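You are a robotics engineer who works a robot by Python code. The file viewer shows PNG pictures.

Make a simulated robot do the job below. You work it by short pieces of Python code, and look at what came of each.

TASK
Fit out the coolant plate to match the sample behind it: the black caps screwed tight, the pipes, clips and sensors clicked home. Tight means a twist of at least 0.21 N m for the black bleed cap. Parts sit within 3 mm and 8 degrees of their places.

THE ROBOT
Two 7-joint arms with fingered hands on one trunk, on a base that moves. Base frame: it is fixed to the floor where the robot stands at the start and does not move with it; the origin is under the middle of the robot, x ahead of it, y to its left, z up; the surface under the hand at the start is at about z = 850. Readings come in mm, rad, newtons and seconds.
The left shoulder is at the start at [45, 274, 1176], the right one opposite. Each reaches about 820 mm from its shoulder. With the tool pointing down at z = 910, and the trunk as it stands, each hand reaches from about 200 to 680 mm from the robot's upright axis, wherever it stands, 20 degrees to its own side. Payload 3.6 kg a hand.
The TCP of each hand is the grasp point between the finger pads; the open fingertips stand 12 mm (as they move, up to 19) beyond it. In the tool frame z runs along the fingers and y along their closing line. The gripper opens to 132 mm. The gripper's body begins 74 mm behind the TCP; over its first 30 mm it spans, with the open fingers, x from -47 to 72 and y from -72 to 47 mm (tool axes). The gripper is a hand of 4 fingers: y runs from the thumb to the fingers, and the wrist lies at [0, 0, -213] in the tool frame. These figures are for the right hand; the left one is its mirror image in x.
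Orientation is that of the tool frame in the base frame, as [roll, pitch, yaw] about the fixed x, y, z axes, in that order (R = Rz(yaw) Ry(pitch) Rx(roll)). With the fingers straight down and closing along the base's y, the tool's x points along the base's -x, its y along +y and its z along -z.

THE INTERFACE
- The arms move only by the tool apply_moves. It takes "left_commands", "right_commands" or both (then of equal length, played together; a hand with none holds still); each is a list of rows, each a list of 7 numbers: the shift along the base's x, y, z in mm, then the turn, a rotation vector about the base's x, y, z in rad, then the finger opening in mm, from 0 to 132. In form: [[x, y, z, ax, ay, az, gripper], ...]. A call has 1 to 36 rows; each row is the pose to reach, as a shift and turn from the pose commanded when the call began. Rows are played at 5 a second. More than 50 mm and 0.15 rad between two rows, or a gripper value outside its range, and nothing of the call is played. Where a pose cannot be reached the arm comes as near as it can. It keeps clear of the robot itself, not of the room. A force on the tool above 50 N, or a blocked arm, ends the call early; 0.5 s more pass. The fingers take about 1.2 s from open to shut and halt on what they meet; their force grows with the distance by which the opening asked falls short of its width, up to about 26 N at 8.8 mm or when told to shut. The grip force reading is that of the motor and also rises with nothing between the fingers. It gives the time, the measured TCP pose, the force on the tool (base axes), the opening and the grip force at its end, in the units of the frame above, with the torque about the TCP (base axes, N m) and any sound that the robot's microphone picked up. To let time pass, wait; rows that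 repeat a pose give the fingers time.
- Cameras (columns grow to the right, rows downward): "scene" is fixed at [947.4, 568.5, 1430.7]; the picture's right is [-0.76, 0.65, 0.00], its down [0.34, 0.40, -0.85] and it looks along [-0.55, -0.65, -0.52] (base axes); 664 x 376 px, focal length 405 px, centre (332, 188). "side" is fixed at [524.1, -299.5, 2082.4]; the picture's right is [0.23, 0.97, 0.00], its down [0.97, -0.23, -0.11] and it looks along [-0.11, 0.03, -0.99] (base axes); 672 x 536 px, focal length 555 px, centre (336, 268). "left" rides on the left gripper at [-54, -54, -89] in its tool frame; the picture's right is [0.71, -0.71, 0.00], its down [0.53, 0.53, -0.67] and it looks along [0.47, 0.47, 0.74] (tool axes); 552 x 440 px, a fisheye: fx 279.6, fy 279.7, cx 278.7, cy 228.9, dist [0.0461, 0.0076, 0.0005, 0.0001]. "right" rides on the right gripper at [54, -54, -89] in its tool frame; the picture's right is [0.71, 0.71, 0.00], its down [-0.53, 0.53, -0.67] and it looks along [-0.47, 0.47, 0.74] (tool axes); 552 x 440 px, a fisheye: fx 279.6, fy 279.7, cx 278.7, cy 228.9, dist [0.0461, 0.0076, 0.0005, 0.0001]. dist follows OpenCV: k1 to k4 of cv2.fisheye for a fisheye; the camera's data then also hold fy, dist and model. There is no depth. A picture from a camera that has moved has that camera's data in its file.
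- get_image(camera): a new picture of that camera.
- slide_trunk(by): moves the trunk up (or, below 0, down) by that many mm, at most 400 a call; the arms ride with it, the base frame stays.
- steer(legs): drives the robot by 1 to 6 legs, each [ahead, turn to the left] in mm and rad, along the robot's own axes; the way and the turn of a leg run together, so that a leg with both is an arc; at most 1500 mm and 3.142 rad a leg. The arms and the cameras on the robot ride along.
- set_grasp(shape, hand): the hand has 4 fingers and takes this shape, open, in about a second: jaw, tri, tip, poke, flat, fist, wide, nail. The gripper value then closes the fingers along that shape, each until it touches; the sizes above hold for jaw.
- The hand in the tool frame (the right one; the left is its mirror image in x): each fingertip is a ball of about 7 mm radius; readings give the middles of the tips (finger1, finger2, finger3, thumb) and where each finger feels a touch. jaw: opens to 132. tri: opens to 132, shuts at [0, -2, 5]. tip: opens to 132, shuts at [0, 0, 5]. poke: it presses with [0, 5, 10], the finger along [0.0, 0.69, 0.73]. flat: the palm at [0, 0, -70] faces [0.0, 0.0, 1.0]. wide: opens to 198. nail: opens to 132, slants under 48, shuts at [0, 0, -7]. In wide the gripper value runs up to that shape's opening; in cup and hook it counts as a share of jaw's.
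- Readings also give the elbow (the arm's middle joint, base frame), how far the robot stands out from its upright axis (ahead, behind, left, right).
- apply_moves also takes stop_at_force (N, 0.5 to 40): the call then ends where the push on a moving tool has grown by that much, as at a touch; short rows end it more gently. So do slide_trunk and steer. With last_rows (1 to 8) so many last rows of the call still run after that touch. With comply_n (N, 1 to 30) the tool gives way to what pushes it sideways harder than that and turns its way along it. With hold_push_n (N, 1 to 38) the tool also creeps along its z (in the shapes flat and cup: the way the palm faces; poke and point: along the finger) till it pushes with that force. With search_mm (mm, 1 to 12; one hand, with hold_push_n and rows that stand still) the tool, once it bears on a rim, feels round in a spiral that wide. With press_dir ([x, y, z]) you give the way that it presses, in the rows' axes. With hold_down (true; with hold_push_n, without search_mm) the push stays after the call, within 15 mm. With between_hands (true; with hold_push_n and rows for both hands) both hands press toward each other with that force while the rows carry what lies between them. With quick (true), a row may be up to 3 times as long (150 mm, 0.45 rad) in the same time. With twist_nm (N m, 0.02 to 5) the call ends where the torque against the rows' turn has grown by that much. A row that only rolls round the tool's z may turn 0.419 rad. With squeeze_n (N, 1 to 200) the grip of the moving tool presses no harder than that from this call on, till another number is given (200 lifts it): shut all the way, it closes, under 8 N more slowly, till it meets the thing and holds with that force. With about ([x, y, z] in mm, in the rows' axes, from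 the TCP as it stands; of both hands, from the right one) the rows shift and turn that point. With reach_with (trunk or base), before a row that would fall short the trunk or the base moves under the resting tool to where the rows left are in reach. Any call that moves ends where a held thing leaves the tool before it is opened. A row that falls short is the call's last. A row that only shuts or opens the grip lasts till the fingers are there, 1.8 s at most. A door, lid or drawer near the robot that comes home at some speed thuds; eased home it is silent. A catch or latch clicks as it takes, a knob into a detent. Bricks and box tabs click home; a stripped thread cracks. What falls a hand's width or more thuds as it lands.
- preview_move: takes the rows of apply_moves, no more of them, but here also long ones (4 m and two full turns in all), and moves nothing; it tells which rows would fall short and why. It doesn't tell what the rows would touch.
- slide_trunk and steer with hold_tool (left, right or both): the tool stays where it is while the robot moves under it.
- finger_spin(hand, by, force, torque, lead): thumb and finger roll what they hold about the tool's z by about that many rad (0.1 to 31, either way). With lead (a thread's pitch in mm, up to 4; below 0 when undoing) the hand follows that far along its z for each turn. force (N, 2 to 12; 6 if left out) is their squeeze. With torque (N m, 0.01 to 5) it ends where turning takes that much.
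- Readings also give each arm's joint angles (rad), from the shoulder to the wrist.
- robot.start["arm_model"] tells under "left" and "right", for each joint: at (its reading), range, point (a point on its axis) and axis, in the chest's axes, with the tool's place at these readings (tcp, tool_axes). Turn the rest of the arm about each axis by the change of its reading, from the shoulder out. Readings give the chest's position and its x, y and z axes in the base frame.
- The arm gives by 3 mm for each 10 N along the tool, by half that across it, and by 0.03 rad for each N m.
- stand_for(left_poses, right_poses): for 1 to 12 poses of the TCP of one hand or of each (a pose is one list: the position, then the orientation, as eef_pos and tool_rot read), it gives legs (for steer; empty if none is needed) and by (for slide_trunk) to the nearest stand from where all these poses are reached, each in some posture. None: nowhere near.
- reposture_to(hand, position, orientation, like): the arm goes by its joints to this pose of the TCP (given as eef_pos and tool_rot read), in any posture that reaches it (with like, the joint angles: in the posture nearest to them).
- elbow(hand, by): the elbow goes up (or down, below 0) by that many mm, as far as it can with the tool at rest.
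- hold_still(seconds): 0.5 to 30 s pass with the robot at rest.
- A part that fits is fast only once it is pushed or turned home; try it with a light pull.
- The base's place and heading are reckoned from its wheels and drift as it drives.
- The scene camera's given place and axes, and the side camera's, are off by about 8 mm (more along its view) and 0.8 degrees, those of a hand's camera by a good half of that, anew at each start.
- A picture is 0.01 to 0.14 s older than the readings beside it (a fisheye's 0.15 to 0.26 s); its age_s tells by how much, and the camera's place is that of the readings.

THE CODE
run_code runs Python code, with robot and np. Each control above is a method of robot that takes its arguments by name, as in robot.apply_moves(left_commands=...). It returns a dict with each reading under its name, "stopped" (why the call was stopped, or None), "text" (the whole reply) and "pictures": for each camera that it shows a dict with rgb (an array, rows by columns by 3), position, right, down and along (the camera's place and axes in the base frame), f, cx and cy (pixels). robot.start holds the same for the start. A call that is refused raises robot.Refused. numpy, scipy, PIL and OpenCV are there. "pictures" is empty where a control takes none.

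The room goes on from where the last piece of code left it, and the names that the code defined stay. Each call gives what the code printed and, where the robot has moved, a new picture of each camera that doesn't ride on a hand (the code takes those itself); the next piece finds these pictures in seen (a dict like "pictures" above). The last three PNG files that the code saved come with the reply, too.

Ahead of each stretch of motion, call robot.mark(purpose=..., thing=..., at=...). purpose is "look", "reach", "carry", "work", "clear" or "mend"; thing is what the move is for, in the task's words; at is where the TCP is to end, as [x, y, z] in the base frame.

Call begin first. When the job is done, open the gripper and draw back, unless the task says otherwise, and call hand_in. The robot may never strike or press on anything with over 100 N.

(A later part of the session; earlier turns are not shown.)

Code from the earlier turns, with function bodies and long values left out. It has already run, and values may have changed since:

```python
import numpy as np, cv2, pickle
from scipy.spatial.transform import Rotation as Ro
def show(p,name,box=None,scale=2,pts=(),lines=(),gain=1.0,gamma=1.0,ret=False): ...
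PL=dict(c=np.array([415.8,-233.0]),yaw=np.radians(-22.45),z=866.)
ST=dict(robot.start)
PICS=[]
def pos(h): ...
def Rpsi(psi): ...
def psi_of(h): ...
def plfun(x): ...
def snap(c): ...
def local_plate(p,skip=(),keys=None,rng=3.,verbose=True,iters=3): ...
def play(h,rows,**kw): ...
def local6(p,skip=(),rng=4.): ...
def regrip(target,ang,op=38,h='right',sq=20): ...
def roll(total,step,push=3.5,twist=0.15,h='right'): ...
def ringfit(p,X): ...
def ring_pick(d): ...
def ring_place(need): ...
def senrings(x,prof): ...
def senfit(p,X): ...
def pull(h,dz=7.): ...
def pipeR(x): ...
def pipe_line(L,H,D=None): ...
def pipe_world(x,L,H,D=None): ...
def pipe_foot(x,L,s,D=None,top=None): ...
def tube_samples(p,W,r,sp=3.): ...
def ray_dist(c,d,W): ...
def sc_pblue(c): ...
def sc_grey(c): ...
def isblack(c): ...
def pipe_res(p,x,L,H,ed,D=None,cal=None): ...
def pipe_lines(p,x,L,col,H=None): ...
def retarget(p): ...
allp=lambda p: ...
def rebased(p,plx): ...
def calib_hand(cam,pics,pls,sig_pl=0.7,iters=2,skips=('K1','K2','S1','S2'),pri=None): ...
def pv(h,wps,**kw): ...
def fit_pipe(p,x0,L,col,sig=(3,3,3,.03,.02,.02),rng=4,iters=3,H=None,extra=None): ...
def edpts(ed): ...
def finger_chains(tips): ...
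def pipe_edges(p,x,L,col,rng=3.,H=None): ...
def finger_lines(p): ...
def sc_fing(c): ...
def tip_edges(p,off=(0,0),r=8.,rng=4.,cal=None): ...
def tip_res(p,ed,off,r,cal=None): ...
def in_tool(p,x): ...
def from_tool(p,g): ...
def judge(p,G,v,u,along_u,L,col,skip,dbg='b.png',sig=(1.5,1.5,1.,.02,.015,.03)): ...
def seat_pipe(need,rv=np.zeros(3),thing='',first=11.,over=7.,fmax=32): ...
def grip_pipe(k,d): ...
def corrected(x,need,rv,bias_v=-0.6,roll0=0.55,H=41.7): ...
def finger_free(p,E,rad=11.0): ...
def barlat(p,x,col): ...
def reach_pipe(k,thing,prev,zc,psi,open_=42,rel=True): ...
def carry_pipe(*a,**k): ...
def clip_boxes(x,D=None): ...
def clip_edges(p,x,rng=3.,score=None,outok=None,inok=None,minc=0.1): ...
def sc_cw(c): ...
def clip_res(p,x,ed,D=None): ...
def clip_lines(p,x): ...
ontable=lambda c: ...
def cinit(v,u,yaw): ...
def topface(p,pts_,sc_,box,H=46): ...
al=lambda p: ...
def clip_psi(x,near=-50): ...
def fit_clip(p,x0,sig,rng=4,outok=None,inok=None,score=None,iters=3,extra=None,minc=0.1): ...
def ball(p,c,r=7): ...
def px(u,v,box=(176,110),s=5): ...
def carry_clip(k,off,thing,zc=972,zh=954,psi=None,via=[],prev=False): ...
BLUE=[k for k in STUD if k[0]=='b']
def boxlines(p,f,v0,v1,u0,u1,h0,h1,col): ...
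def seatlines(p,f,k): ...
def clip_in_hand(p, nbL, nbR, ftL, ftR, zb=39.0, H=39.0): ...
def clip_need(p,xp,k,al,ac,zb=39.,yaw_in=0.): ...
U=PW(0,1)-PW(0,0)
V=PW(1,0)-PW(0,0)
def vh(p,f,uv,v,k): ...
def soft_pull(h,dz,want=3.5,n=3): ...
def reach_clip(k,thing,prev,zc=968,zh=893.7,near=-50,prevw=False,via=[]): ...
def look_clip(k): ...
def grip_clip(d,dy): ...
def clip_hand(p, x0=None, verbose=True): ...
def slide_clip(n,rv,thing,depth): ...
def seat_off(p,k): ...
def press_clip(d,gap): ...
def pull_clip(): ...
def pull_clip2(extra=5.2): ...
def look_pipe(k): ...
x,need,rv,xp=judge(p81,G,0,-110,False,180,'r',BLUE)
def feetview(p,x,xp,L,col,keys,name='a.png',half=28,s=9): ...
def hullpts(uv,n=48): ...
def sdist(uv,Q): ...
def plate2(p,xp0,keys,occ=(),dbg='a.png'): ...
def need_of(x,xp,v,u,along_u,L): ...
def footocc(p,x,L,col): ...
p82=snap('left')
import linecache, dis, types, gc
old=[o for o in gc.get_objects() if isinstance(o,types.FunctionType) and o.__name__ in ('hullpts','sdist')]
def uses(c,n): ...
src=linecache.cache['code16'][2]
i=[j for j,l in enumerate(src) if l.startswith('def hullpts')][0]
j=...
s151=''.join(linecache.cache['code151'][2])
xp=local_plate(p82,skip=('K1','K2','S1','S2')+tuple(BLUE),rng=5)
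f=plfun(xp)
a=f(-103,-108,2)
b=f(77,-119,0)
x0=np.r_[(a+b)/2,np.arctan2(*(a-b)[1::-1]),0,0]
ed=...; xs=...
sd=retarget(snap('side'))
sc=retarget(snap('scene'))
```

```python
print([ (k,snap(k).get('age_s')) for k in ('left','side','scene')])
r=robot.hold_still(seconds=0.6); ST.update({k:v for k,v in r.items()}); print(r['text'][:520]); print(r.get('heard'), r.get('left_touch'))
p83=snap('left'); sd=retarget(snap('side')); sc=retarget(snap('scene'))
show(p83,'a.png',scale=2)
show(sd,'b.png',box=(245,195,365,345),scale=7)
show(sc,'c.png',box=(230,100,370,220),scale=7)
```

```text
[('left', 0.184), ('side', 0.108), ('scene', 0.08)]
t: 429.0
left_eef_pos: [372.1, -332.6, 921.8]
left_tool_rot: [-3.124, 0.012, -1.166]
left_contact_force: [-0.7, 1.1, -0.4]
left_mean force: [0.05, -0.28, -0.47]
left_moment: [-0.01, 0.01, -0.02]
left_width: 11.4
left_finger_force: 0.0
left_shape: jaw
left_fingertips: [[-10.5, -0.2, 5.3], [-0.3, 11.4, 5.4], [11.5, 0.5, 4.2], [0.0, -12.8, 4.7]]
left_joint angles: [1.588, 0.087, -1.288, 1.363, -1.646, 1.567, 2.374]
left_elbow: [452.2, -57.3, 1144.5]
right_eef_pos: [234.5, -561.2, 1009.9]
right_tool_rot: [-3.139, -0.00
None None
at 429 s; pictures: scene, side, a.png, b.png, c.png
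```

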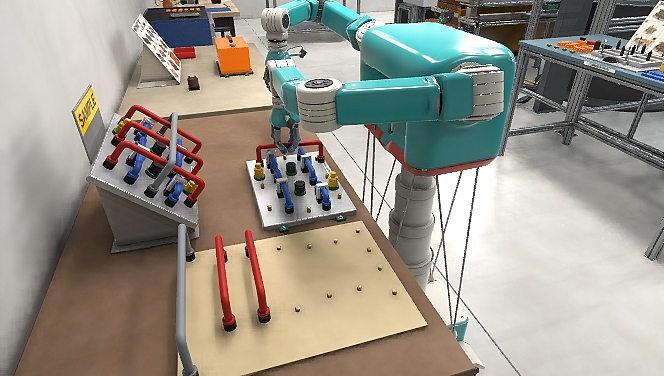

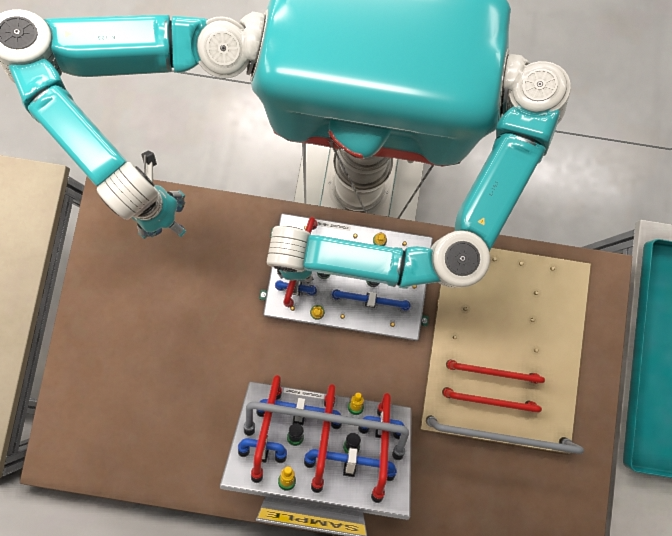

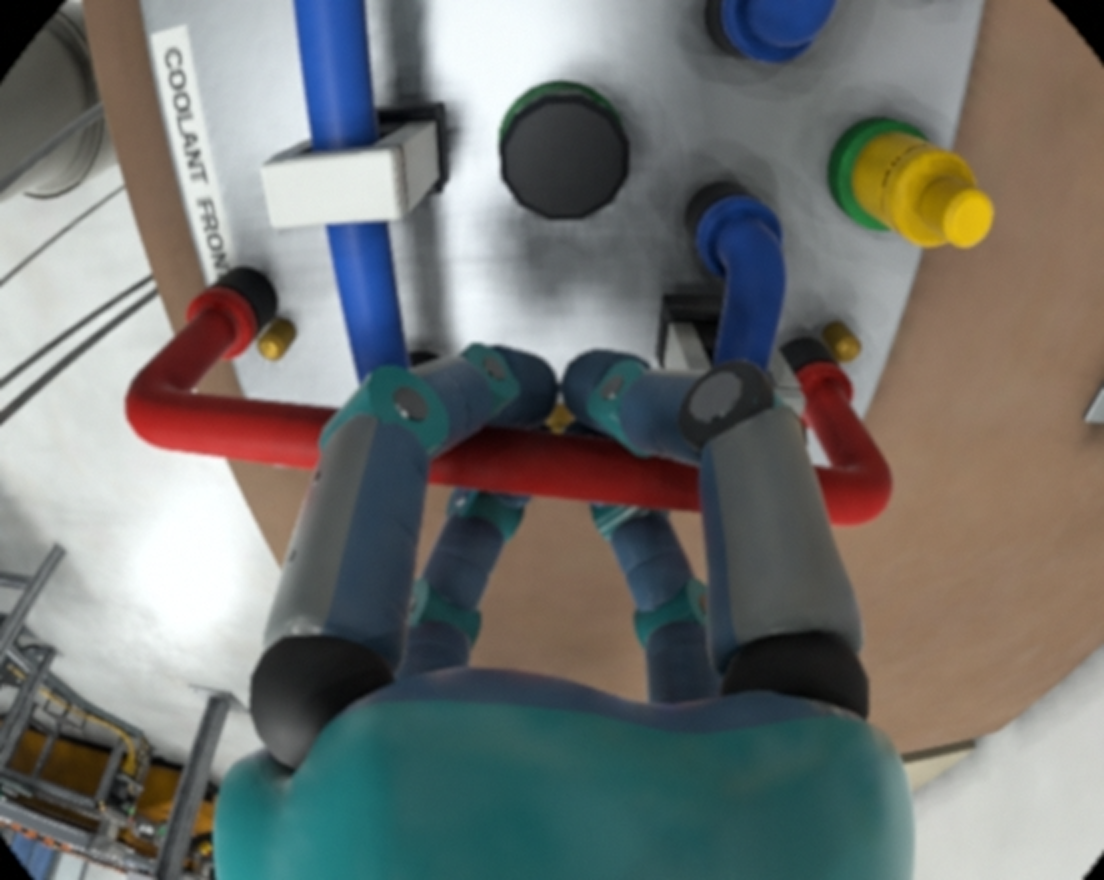

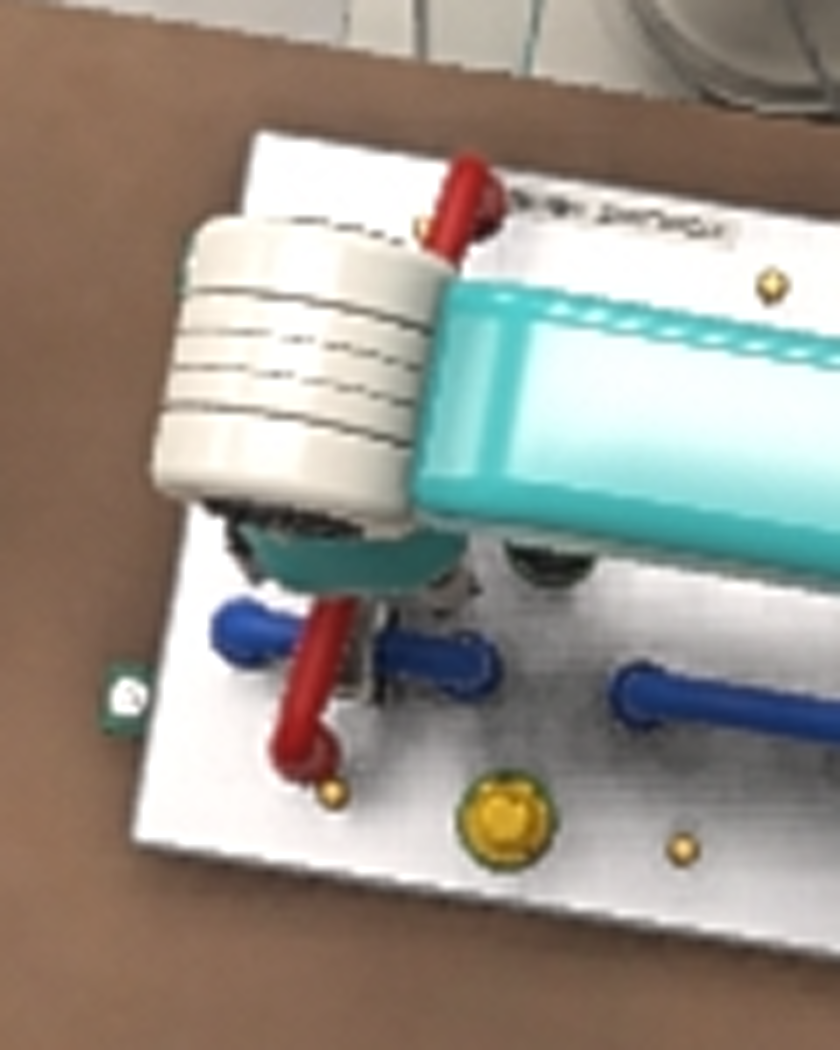

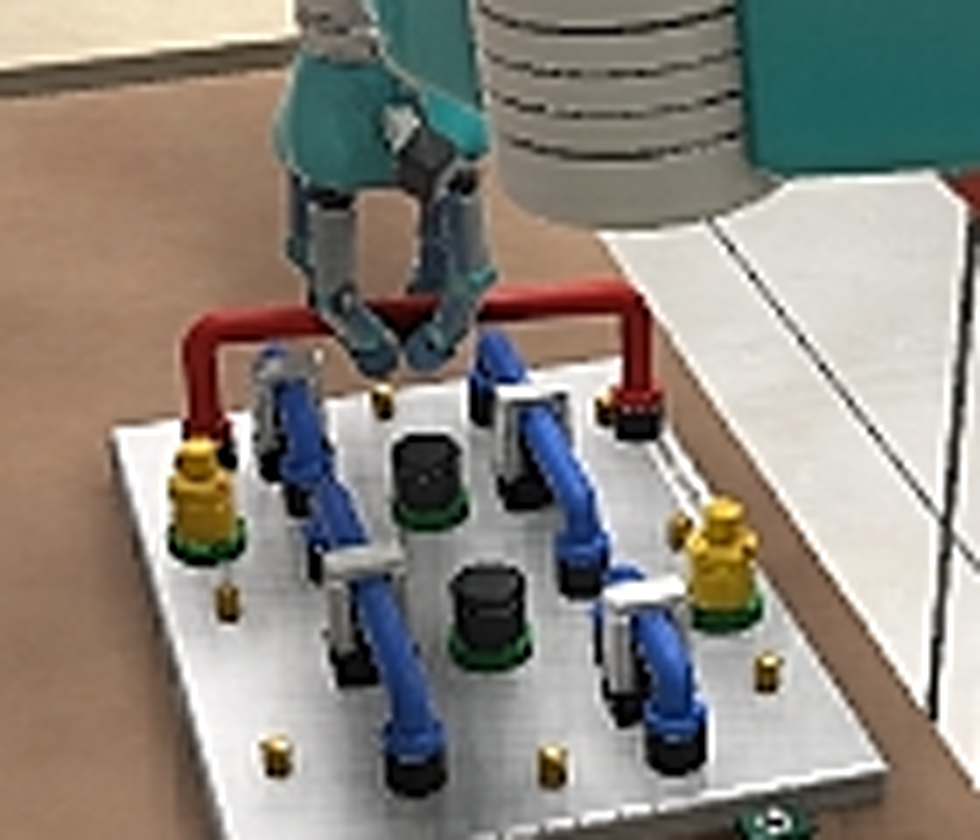

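```python
xp=local_plate(p83,skip=('K1','K2','S1','S2')+tuple(BLUE),rng=5); f=plfun(xp)
a=f(-101,-95,2); b=f(78,-122,0)
xs=np.r_[(a+b)/2,np.arctan2(*(a-b)[1::-1]),0,0]
for rg in (9,6,4): xs,ed=fit_pipe(p83,xs,180,'r',sig=(8,8,8,.08,.08,.1),rng=rg)
def pipe_rep(xs,f,L=180,H=63.8):
    for s_ in (1,-1):
        e=xs[:3]+pipeR(xs)@[s_*L/2,0,0]; o=e-f(0,0,0); t=e+pipeR(xs)@[0,0,H]-f(0,0,0); print('foot v,u,h',round(o@V,1),round(o@U,1),round(o[2],1),' top',round(t@V,1),round(t@U,1),round(t[2],1))
pipe_rep(xs,f)
print(np.degrees(xs[3:]), in_tool(p83,xs)[0]); o=p83['tcp']-f(0,0,0); print('tcp',o@V,o@U,o[2])
show(p83,'a.png',scale=2,lines=pipe_lines(p83,xs,180,'r'),pts=edpts(ed))
show(sd,'b.png',box=(245,195,365,345),scale=7,lines=pipe_lines(sd,xs,180,'r'))
show(sc,'c.png',box=(230,100,370,220),scale=7,lines=pipe_lines(sc,xs,180,'r'))
```

```text
studs ['r1f', 'r1n'] shift [0.42 1.92 0.11] yaw 0.06 rms 0.39
pipe fit [ 1.65 -0.39  0.98] [ 0.92  0.95 -0.14] n 81 [47, 18] sd [0.2  0.18 0.15] [0.21 0.35 0.2 ]
pipe fit [0.01 0.   0.  ] [-0. -0.  0.] n 81 [47, 18] sd [0.2  0.18 0.15] [0.21 0.35 0.2 ]
pipe fit [-0.04  0.01  0.  ] [0.03 0.05 0.01] n 81 [47, 18] sd [0.2  0.18 0.15] [0.21 0.35 0.2 ]
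foot v,u,h -98.9 -96.4 0.4  top -100.1 -96.4 64.2
foot v,u,h 79.5 -120.1 3.5  top 78.3 -120.1 67.3
[ 1.50067521e+02  9.92217184e-01 -1.36753245e-01] [-6.82244675  6.03096112 53.6249878 ]
tcp -0.8487311956286648 -109.84263247470949 55.62522569086104
at 429 s; pictures: a.png, b.png, c.png
```

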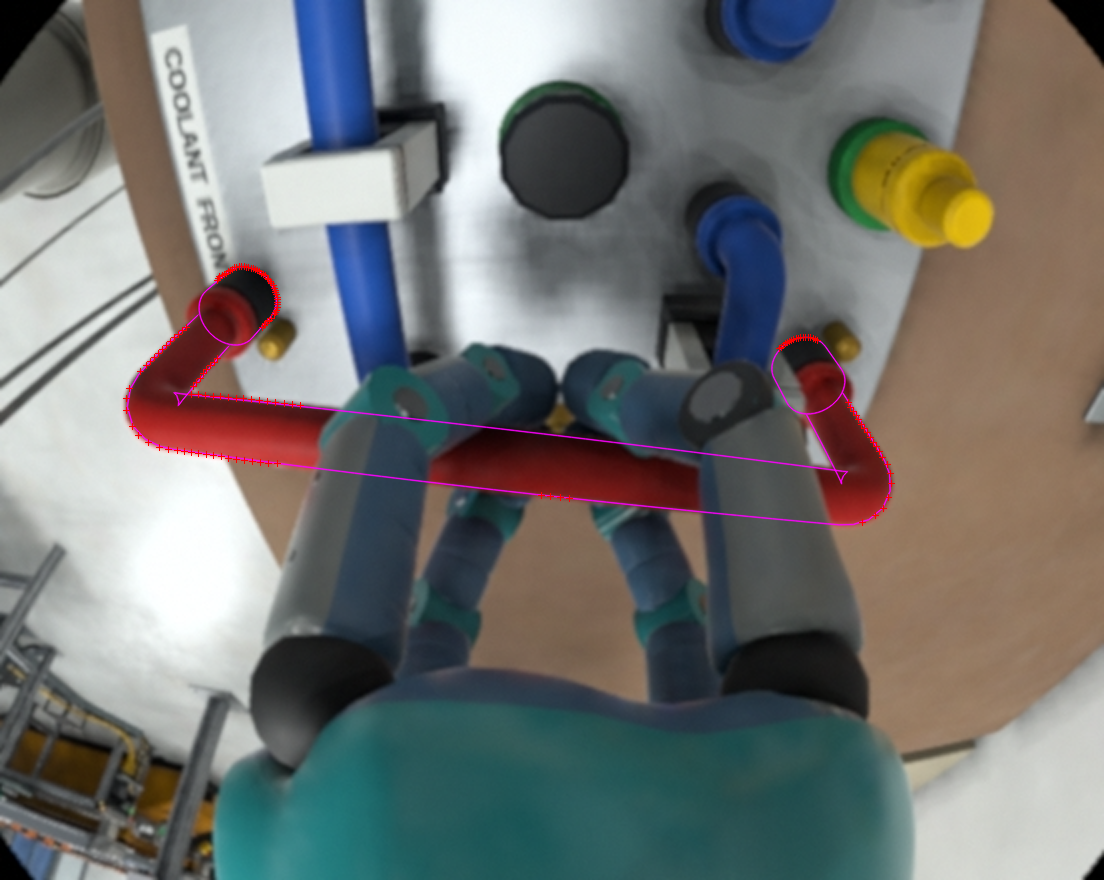

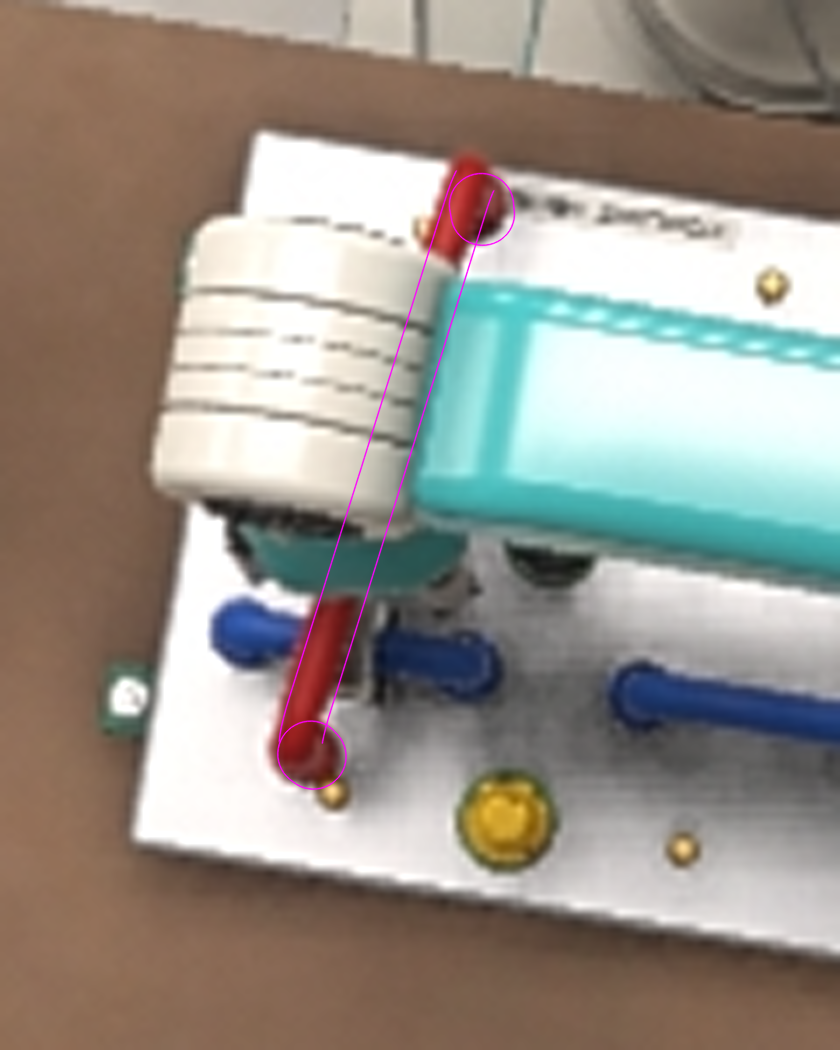

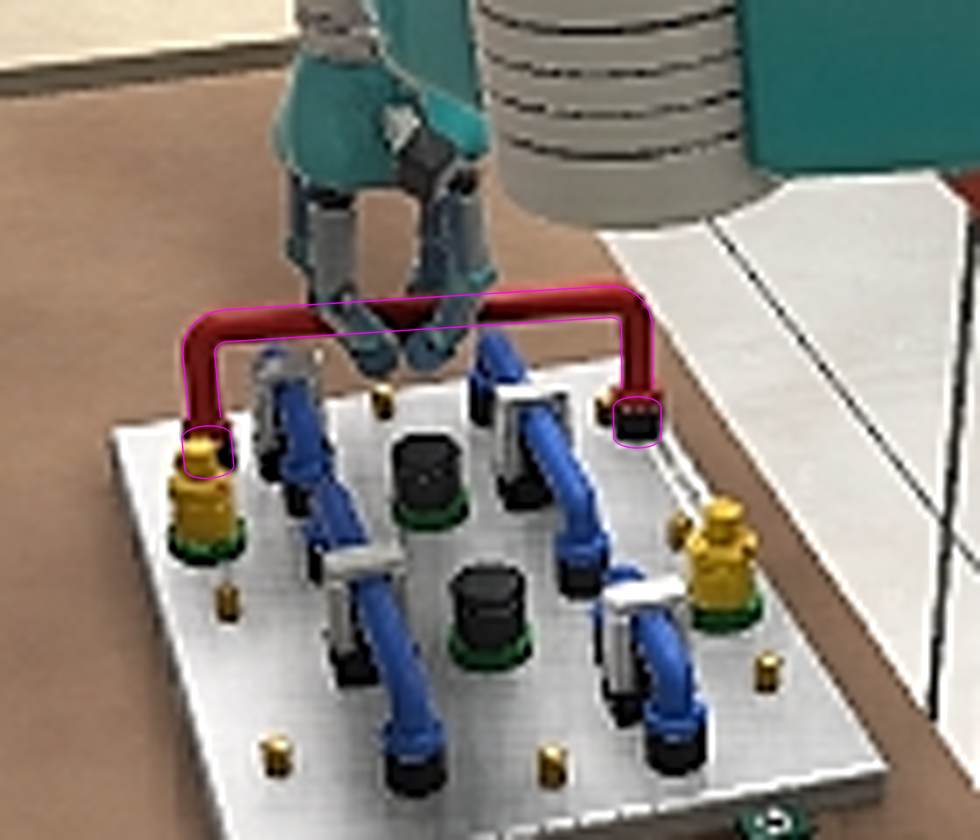

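```python
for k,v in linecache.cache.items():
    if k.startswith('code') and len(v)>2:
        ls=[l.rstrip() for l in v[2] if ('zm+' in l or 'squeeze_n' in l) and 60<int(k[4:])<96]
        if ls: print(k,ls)
print(len(PICS), PICS[-1].keys())
for i,pp in enumerate(PICS):
    if pp.get('cam',pp.get('name'))=='left' or True:
        if 'tcp' in pp and 20<i<62: print(i,pp.get('cam'),pp['tcp'].round(1))
```

```text
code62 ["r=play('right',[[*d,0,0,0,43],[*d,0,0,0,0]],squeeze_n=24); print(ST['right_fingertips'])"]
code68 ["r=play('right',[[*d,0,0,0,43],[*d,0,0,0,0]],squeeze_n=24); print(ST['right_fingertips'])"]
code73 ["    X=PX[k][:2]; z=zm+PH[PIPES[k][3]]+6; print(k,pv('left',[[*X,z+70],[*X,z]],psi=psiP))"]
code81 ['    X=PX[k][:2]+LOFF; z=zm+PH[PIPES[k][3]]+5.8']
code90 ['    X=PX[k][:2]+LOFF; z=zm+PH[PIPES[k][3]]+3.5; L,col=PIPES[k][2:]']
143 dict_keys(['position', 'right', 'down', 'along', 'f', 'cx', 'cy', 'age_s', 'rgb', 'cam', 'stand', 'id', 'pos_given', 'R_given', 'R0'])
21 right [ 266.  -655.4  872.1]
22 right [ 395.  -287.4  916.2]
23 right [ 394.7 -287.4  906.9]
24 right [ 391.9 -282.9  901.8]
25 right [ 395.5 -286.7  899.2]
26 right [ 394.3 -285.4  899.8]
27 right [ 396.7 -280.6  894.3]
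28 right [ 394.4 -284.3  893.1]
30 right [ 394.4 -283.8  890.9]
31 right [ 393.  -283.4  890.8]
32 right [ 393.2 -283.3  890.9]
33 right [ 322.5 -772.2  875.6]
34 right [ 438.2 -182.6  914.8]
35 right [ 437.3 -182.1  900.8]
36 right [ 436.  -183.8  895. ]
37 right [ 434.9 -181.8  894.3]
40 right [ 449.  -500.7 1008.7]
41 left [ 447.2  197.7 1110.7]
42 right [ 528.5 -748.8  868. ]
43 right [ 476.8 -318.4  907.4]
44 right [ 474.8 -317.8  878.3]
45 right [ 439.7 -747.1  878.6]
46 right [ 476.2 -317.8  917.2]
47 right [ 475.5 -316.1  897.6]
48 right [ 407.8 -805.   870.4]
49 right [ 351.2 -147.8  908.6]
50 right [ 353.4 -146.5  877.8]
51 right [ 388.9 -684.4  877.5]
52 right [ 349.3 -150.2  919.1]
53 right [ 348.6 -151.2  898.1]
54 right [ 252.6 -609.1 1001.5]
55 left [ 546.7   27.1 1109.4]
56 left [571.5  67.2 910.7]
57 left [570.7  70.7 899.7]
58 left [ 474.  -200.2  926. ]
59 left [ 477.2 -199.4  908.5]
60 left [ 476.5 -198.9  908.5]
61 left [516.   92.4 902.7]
at 429 s; pictures: none, as the robot has not moved
```

```python
import io, contextlib
for i,pp in enumerate(PICS):
    if pp.get('cam')=='left' and 'tcp' in pp and 55<i<95:
        best=None
        for L in (70,150):
            x0=np.r_[pp['tcp']+pp['T']@[0,0,40.],PL['yaw']+np.pi/2,0,0]
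            try:
                with contextlib.redirect_stdout(io.StringIO()):
                    xx,ed=fit_pipe(pp,x0,L,'b',sig=(3,3,4,.03,.03,.03),rng=7)
                nn=len(edpts(ed))
                if best is None or nn>best[0]: best=(nn,L,xx)
            except Exception as e: pass
        if best: 
            g_=in_tool(pp,best[2])[0]; print(i,pp['tcp'].round(1),best[:2],'bar z in tool',round(g_[2]-36.8,1),'pitch,roll',np.degrees(best[2][4:]).round(1))
```

```text
56 [571.5  67.2 910.7] (27, 150) bar z in tool 13.6 pitch,roll [-1.3  3.4]
57 [570.7  70.7 899.7] (81, 150) bar z in tool 4.2 pitch,roll [-0.9  1.9]
58 [ 474.  -200.2  926. ] (81, 150) bar z in tool 5.1 pitch,roll [-0.6  1.3]
59 [ 477.2 -199.4  908.5] (85, 150) bar z in tool 4.6 pitch,roll [-0.3  0.5]
60 [ 476.5 -198.9  908.5] (83, 150) bar z in tool 5.4 pitch,roll [-0.5  0.5]
61 [516.   92.4 902.7] (104, 150) bar z in tool 9.8 pitch,roll [-0.2  0.8]
62 [515.8  92.9 900.5] (75, 150) bar z in tool 4.5 pitch,roll [-0.2  4.1]
63 [ 354.6 -268.8  926.8] (82, 150) bar z in tool 4.9 pitch,roll [0.1 2.8]
64 [ 351.1 -266.9  907.4] (83, 150) bar z in tool 4.5 pitch,roll [0.3 0.4]
65 [437.4  61.9 903.2] (50, 70) bar z in tool 5.7 pitch,roll [0.3 1.6]
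66 [436.9  61.3 900.1] (55, 70) bar z in tool 6.6 pitch,roll [0.7 0.2]
67 [ 414.9 -351.6  929.2] (78, 70) bar z in tool 7.1 pitch,roll [-3.5 -1. ]
68 [ 414.9 -351.6  929.2] (77, 70) bar z in tool 7.0 pitch,roll [-3. -1.]
71 [ 414.9 -351.6  929.2] (77, 70) bar z in tool 7.0 pitch,roll [-3. -1.]
72 [ 414.5 -349.   917.3] (77, 70) bar z in tool 8.0 pitch,roll [-0.8 -0. ]
73 [ 414.7 -349.3  910.3] (75, 70) bar z in tool 7.9 pitch,roll [-1.4 -0.5]
74 [486.7 179.9 902.5] (58, 70) bar z in tool 4.5 pitch,roll [0.3 0.9]
75 [486.4 181.6 896.9] (32, 70) bar z in tool 0.1 pitch,roll [-0.5  1.2]
76 [ 413.2 -113.8  924.5] (28, 150) bar z in tool -0.4 pitch,roll [  1.3 -11.1]
77 [ 414.3 -113.3  902.2] (51, 70) bar z in tool -0.9 pitch,roll [-0.   0.1]
at 429 s; pictures: none, as the robot has not moved
```

```python
c=xs[:3]+pipeR(xs)@[0,0,63.8]
robot.mark(purpose='mend',thing='first red pipe',at=[c[0],c[1],866.2+63.8+6.4])
rows=[[0,0,0.1*(i+1),0,0,-np.radians(0.8)*i,g_] for i,g_ in enumerate((15.5,19,22.5,26,30,35,40,40))]
r=play('left',rows,check=False)
p84=snap('left')
xp=local_plate(p84,skip=('K1','K2','S1','S2')+tuple(BLUE),rng=5); f=plfun(xp)
xs2=xs.copy()
for rg in (7,4): xs2,ed=fit_pipe(p84,xs2,180,'r',sig=(8,8,8,.08,.08,.1),rng=rg)
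pipe_rep(xs2,f); print(np.degrees(xs2[3:]))
show(p84,'a.png',scale=2,lines=pipe_lines(p84,xs2,180,'r'),pts=edpts(ed))
```

```text
left pos [ 372.7 -332.8  920.5] psi 107.57 tilt [0.73 0.83] F [-1.6, -0.1, -0.2] M [-0.02, -0.02, 0.01] w 39.5 gf 0.0 | stopped: None | left joints allow a turn about the tool's z of: [5.236, -0.698]
studs ['ga', 'r1f'] shift [ 1.1   0.04 -0.74] yaw -0.35 rms 0.41
pipe fit [-0.37 -0.79 -2.85] [-0.43 -0.68 -0.26] n 99 [44, 18] sd [0.22 0.14 0.18] [0.18 0.28 0.16]
pipe fit [0.   0.02 0.  ] [ 0.01  0.02 -0.02] n 99 [44, 16] sd [0.22 0.14 0.19] [0.17 0.28 0.16]
foot v,u,h -100.3 -95.1 -0.5  top -100.7 -95.5 63.3
foot v,u,h 78.0 -120.1 0.5  top 77.6 -120.5 64.3
[149.65180089   0.32404944  -0.41178401]
at 431 s; pictures: scene, side, a.png
```

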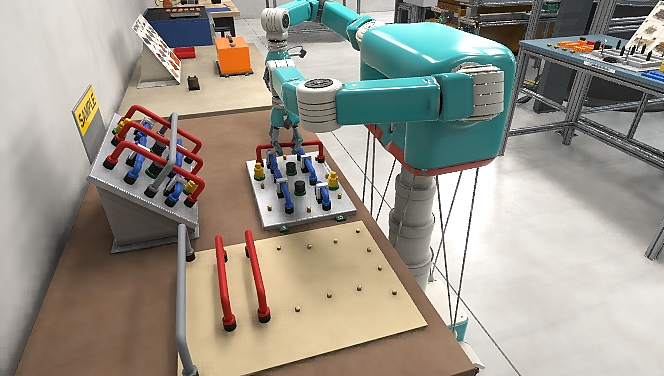

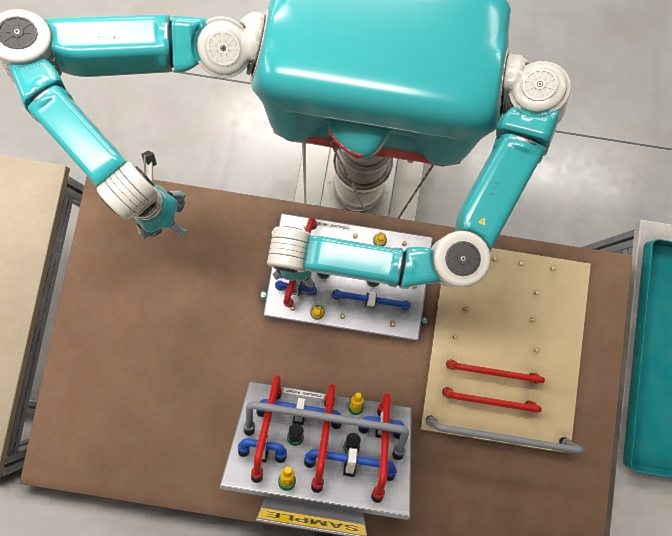

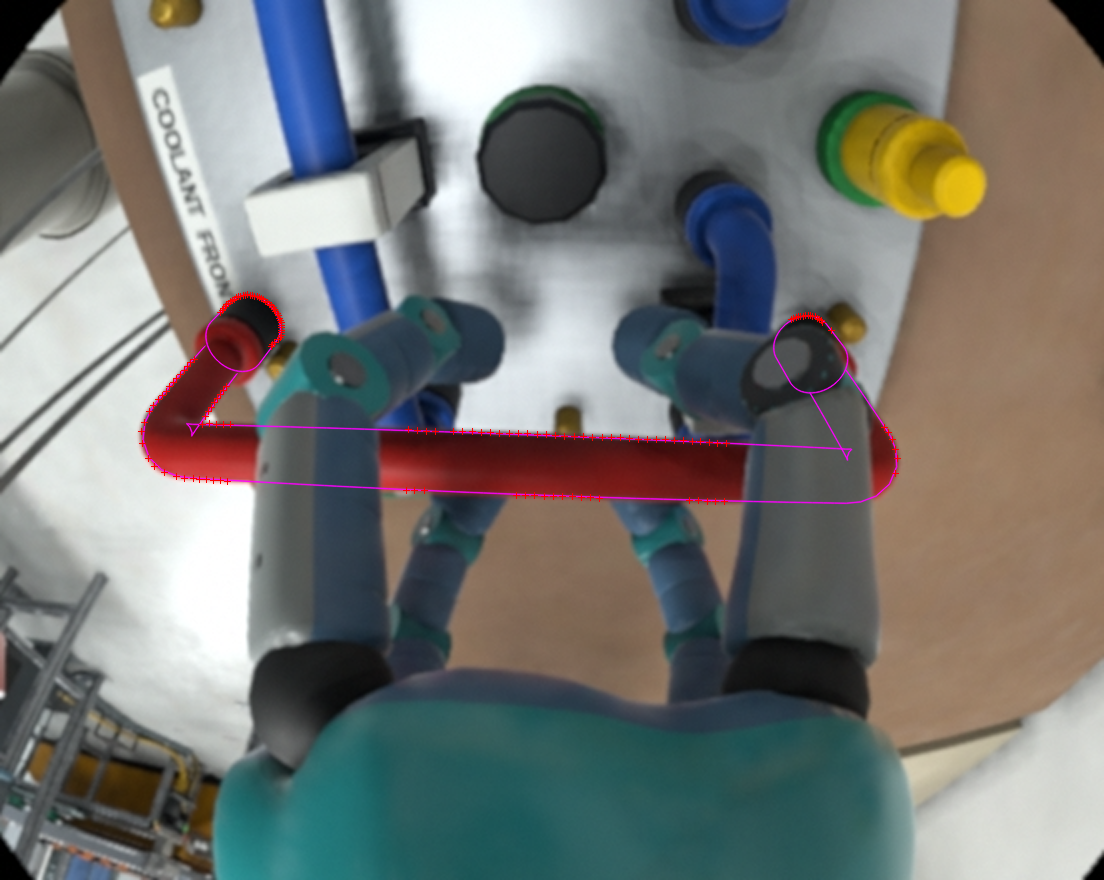

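```python
c=xs2[:3]+pipeR(xs2)@[0,0,63.8]
d=c+[0,0,6.4]-p84['tcp']; w=Ro.from_matrix(Rpsi(np.degrees(xs2[3])-45)@p84['T'].T).as_rotvec(); print(d,np.degrees(w))
r=play('left',[[*(d*a),*(w*b),42] for a,b in ((np.array([.2,.2,.35]),.4),(np.array([.65,.65,.75]),.8),(0.97,1),(1,1))],check=False)
p85=snap('left')
xs3=xs2.copy()
for rg in (7,4): xs3,ed=fit_pipe(p85,xs3,180,'r',sig=(4,4,4,.04,.01,.01),rng=rg)
gi=in_tool(p85,xs3); print('bar in tool',(gi[0]+gi[1]@[0,0,63.8]).round(2),'yaw off',np.degrees(xs3[3])-45-psi_of('left'))
show(p85,'a.png',scale=2,lines=pipe_lines(p85,xs3,180,'r'),pts=edpts(ed))
```

```text
[-9.12760536  4.07398175 15.01711038] [-0.81439638  0.75437766 -2.92148883]
left pos [ 363.4 -328.2  936.9] psi 104.77 tilt [0.35 0.15] F [0.7, -0.1, -0.6] M [-0.03, 0.03, 0.03] w 41.6 gf 0.0 | stopped: None | left joints allow a turn about the tool's z of: [5.236, -0.698]
pipe fit [-0.87  2.22  1.41] [ 0.75 -0.04 -0.22] n 103 [32, 20] sd [0.19 0.17 0.18] [0.19 0.34 0.16]
pipe fit [ 0.01  0.01 -0.  ] [-0.   -0.01 -0.02] n 103 [32, 20] sd [0.19 0.16 0.18] [0.19 0.34 0.15]
bar in tool [-1.58  0.43  6.38] yaw off 0.6329355542439146
at 432 s; pictures: scene, side, a.png
```

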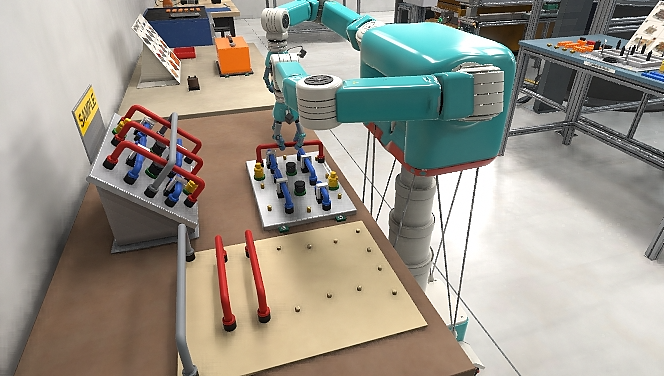

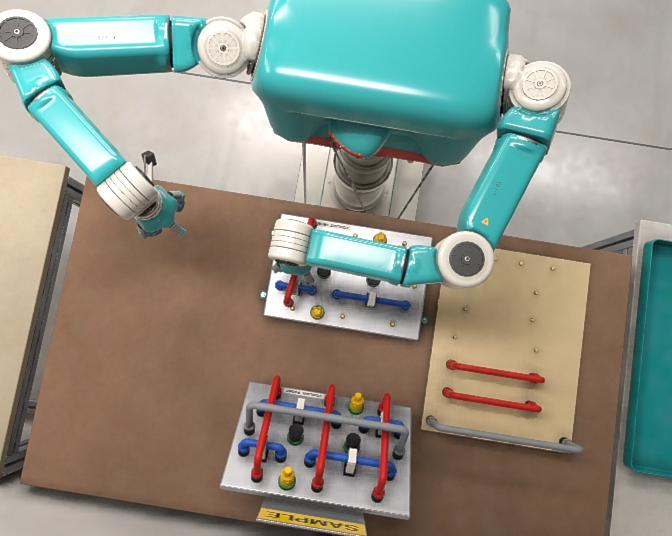

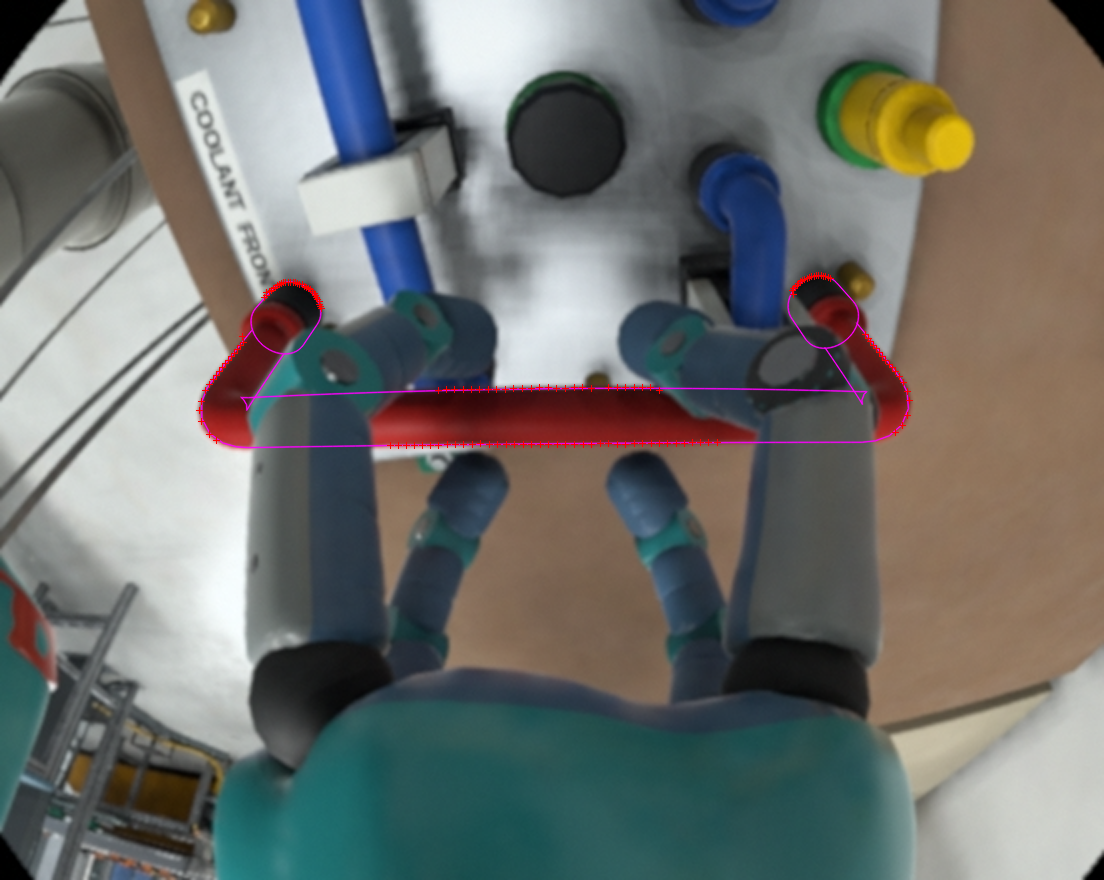

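```python
d=p85['T']@np.array([-0.6,-0.2,0.]); 
r=play('left',[[*d,0,0,0.008,12]],check=False); print(ST['left_fingertips'])
p86=snap('left')
xs4=xs3.copy()
for rg in (6,4): xs4,ed=fit_pipe(p86,xs4,180,'r',sig=(4,4,4,.04,.02,.03),rng=rg)
G=in_tool(p86,xs4); print('bar in tool',(G[0]+G[1]@[0,0,63.8]).round(2),np.degrees(xs4[3:]).round(2))
show(p86,'a.png',scale=2,lines=pipe_lines(p86,xs4,180,'r'),pts=edpts(ed))
```

```text
left pos [ 363.4 -328.2  936.9] psi 104.88 tilt [0.28 0.19] F [-0.3, 0.3, -0.3] M [-0.02, 0.01, -0.02] w 22.3 gf 23.7 | stopped: None | left_touch: [[-13.3, 2.9, 6.0], [-4.3, 13.8, 5.3], [13.8, -3.7, 6.3], [3.8, -13.4, 6.1]] ; left joints allow a turn about the tool's z of: [5.236, -0.698]
[[-16.7, 0.0, 5.8], [0.5, 17.8, 5.5], [18.2, 0.6, 4.8], [-0.2, -18.1, 4.8]]
pipe fit [-0.13 -0.5  -0.63] [ 0.05 -0.06  0.06] n 84 [42, 24] sd [0.18 0.16 0.17] [0.19 0.33 0.18]
pipe fit [ 0.01 -0.   -0.01] [-0.   -0.01 -0.  ] n 85 [42, 24] sd [0.18 0.16 0.17] [0.19 0.33 0.18]
bar in tool [-1.1   0.56  7.02] [150.45   0.2   -0.59]
at 433 s; pictures: scene, side, a.png
```

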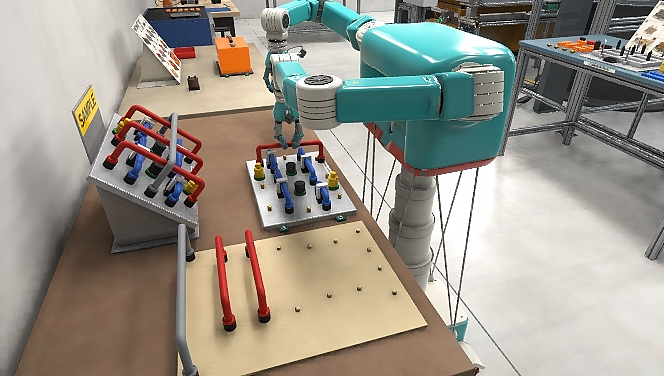

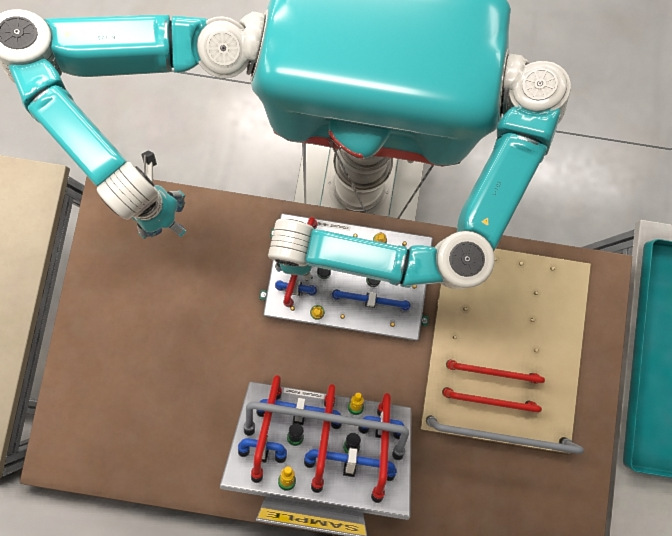

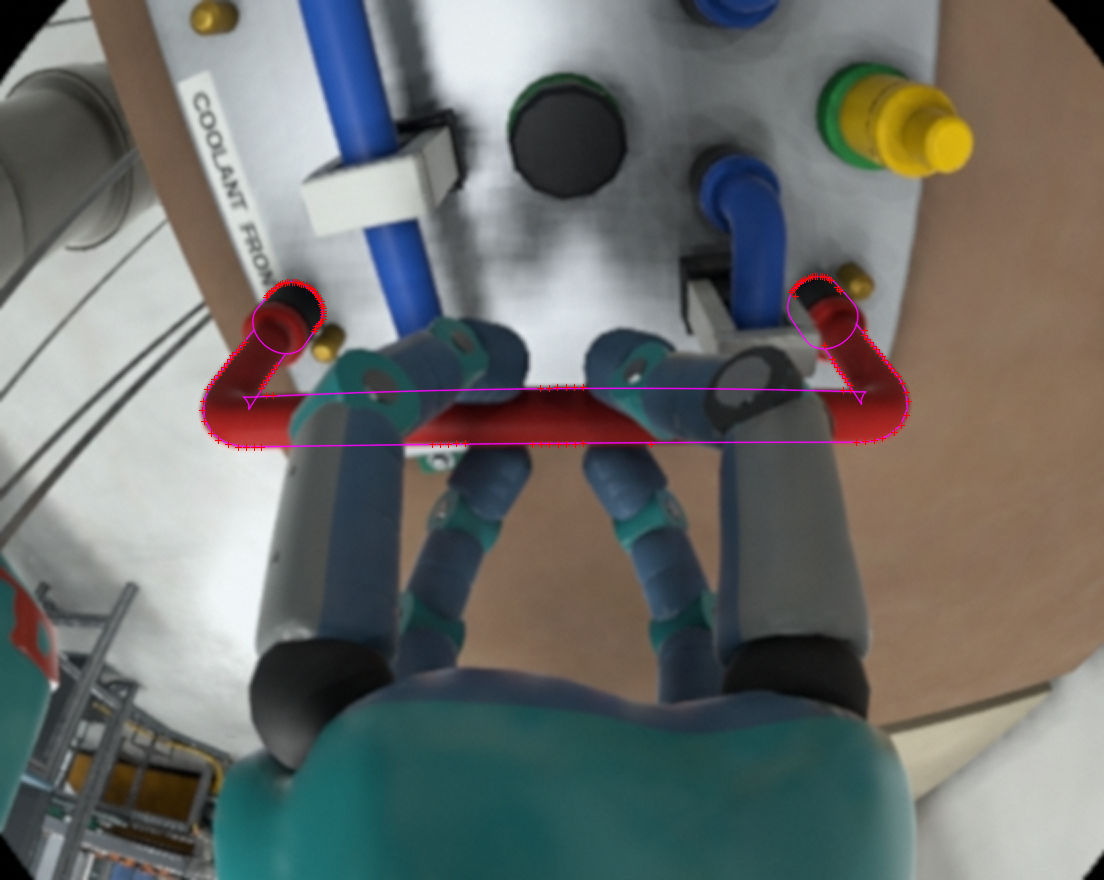

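```python
xp=local_plate(p86,skip=('K1','K2','S1','S2')+tuple(BLUE),rng=5)
need,rv=need_of(xs4,xp,0,-110,False,180)
dz=need[2]+18.; w=np.array([0,0,rv[2]])
dd=need-np.cross(w,xs4[:3]-pos('left'))
rows=[[0,0,z,0,0,0,12] for z in (0.5,3,8,14)]+[[dd[0]*a,dd[1]*a,z,*(w*a),12] for a,z in ((0.1,dz),(0.45,dz+1),(0.85,dz+0.5),(1,dz),(1,dz))]
r=play('left',rows,check=False); print(ST['left_fingertips'])
p87=snap('left')
x,need,rv,xp=judge(p87,G,0,-110,False,180,'r',BLUE,sig=(2.5,2.5,3,.02,.02,.04))
xp2=plate2(p87,xp,('r1n','r1f','ga','r2n'),footocc(p87,x,180,'r'))
need,rv=need_of(x,xp2,0,-110,False,180); n,w=corrected(x,need,rv)
G=in_tool(p87,x); print('bar in tool',(G[0]+G[1]@[0,0,63.8]).round(2))
feetview(p87,x,xp2,180,'r',('r1n','r1f'))
```

```text
studs ['r1f', 'r1n'] shift [-0.53  2.64 -0.37] yaw 0.2 rms 0.37
feet need [[4.03, -16.13, -0.07], [14.15, 4.74, -0.72]] turn deg [0.08 0.19 7.37] roll -0.59
left pos [ 372.4 -333.8  954.1] psi 112.45 tilt [0.07 0.22] F [0.2, 0.2, -0.6] M [0.01, -0.01, -0.01] w 23.5 gf 26.1 | stopped: None | left_touch: [[-11.9, 1.5, 3.7], [-2.0, 11.5, 4.0], [11.3, -2.1, 4.1], [2.1, -12.4, 3.4]] ; left joints allow a turn about the tool's z of: [5.236, -0.698]
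[[-13.7, -0.2, 2.7], [0.1, 14.4, 2.9], [14.0, 0.1, 3.3], [-0.5, -14.5, 3.2]]
studs ['ga'] shift [-1.56 -1.39 -5.26] yaw -0.03 rms 0.58
pipe fit [-0.82  0.02  1.65] [-0.01 -1.1   0.41] n 80 [39, 35] sd [0.19 0.15 0.17] [0.18 0.29 0.19]
feet need [[0.11, -3.34, -25.8], [-0.33, -4.5, -22.47]] turn deg [-0.4  -0.98 -0.39] roll -0.11
plate2 {'r1n': 25, 'ga': 40} change [1.72 2.8  4.84] -0.16 grow -1.15 rms 0.27
feet need [[1.64, -0.18, -20.95], [1.01, -1.81, -17.63]] turn deg [-0.41 -0.98 -0.56] roll -0.11
shift [  0.66   0.77 -19.25] turn [-1.02 -0.73 -0.55]
bar in tool [-0.9   0.12  5.38]
at 435 s; pictures: scene, side, b.png, a.png
```

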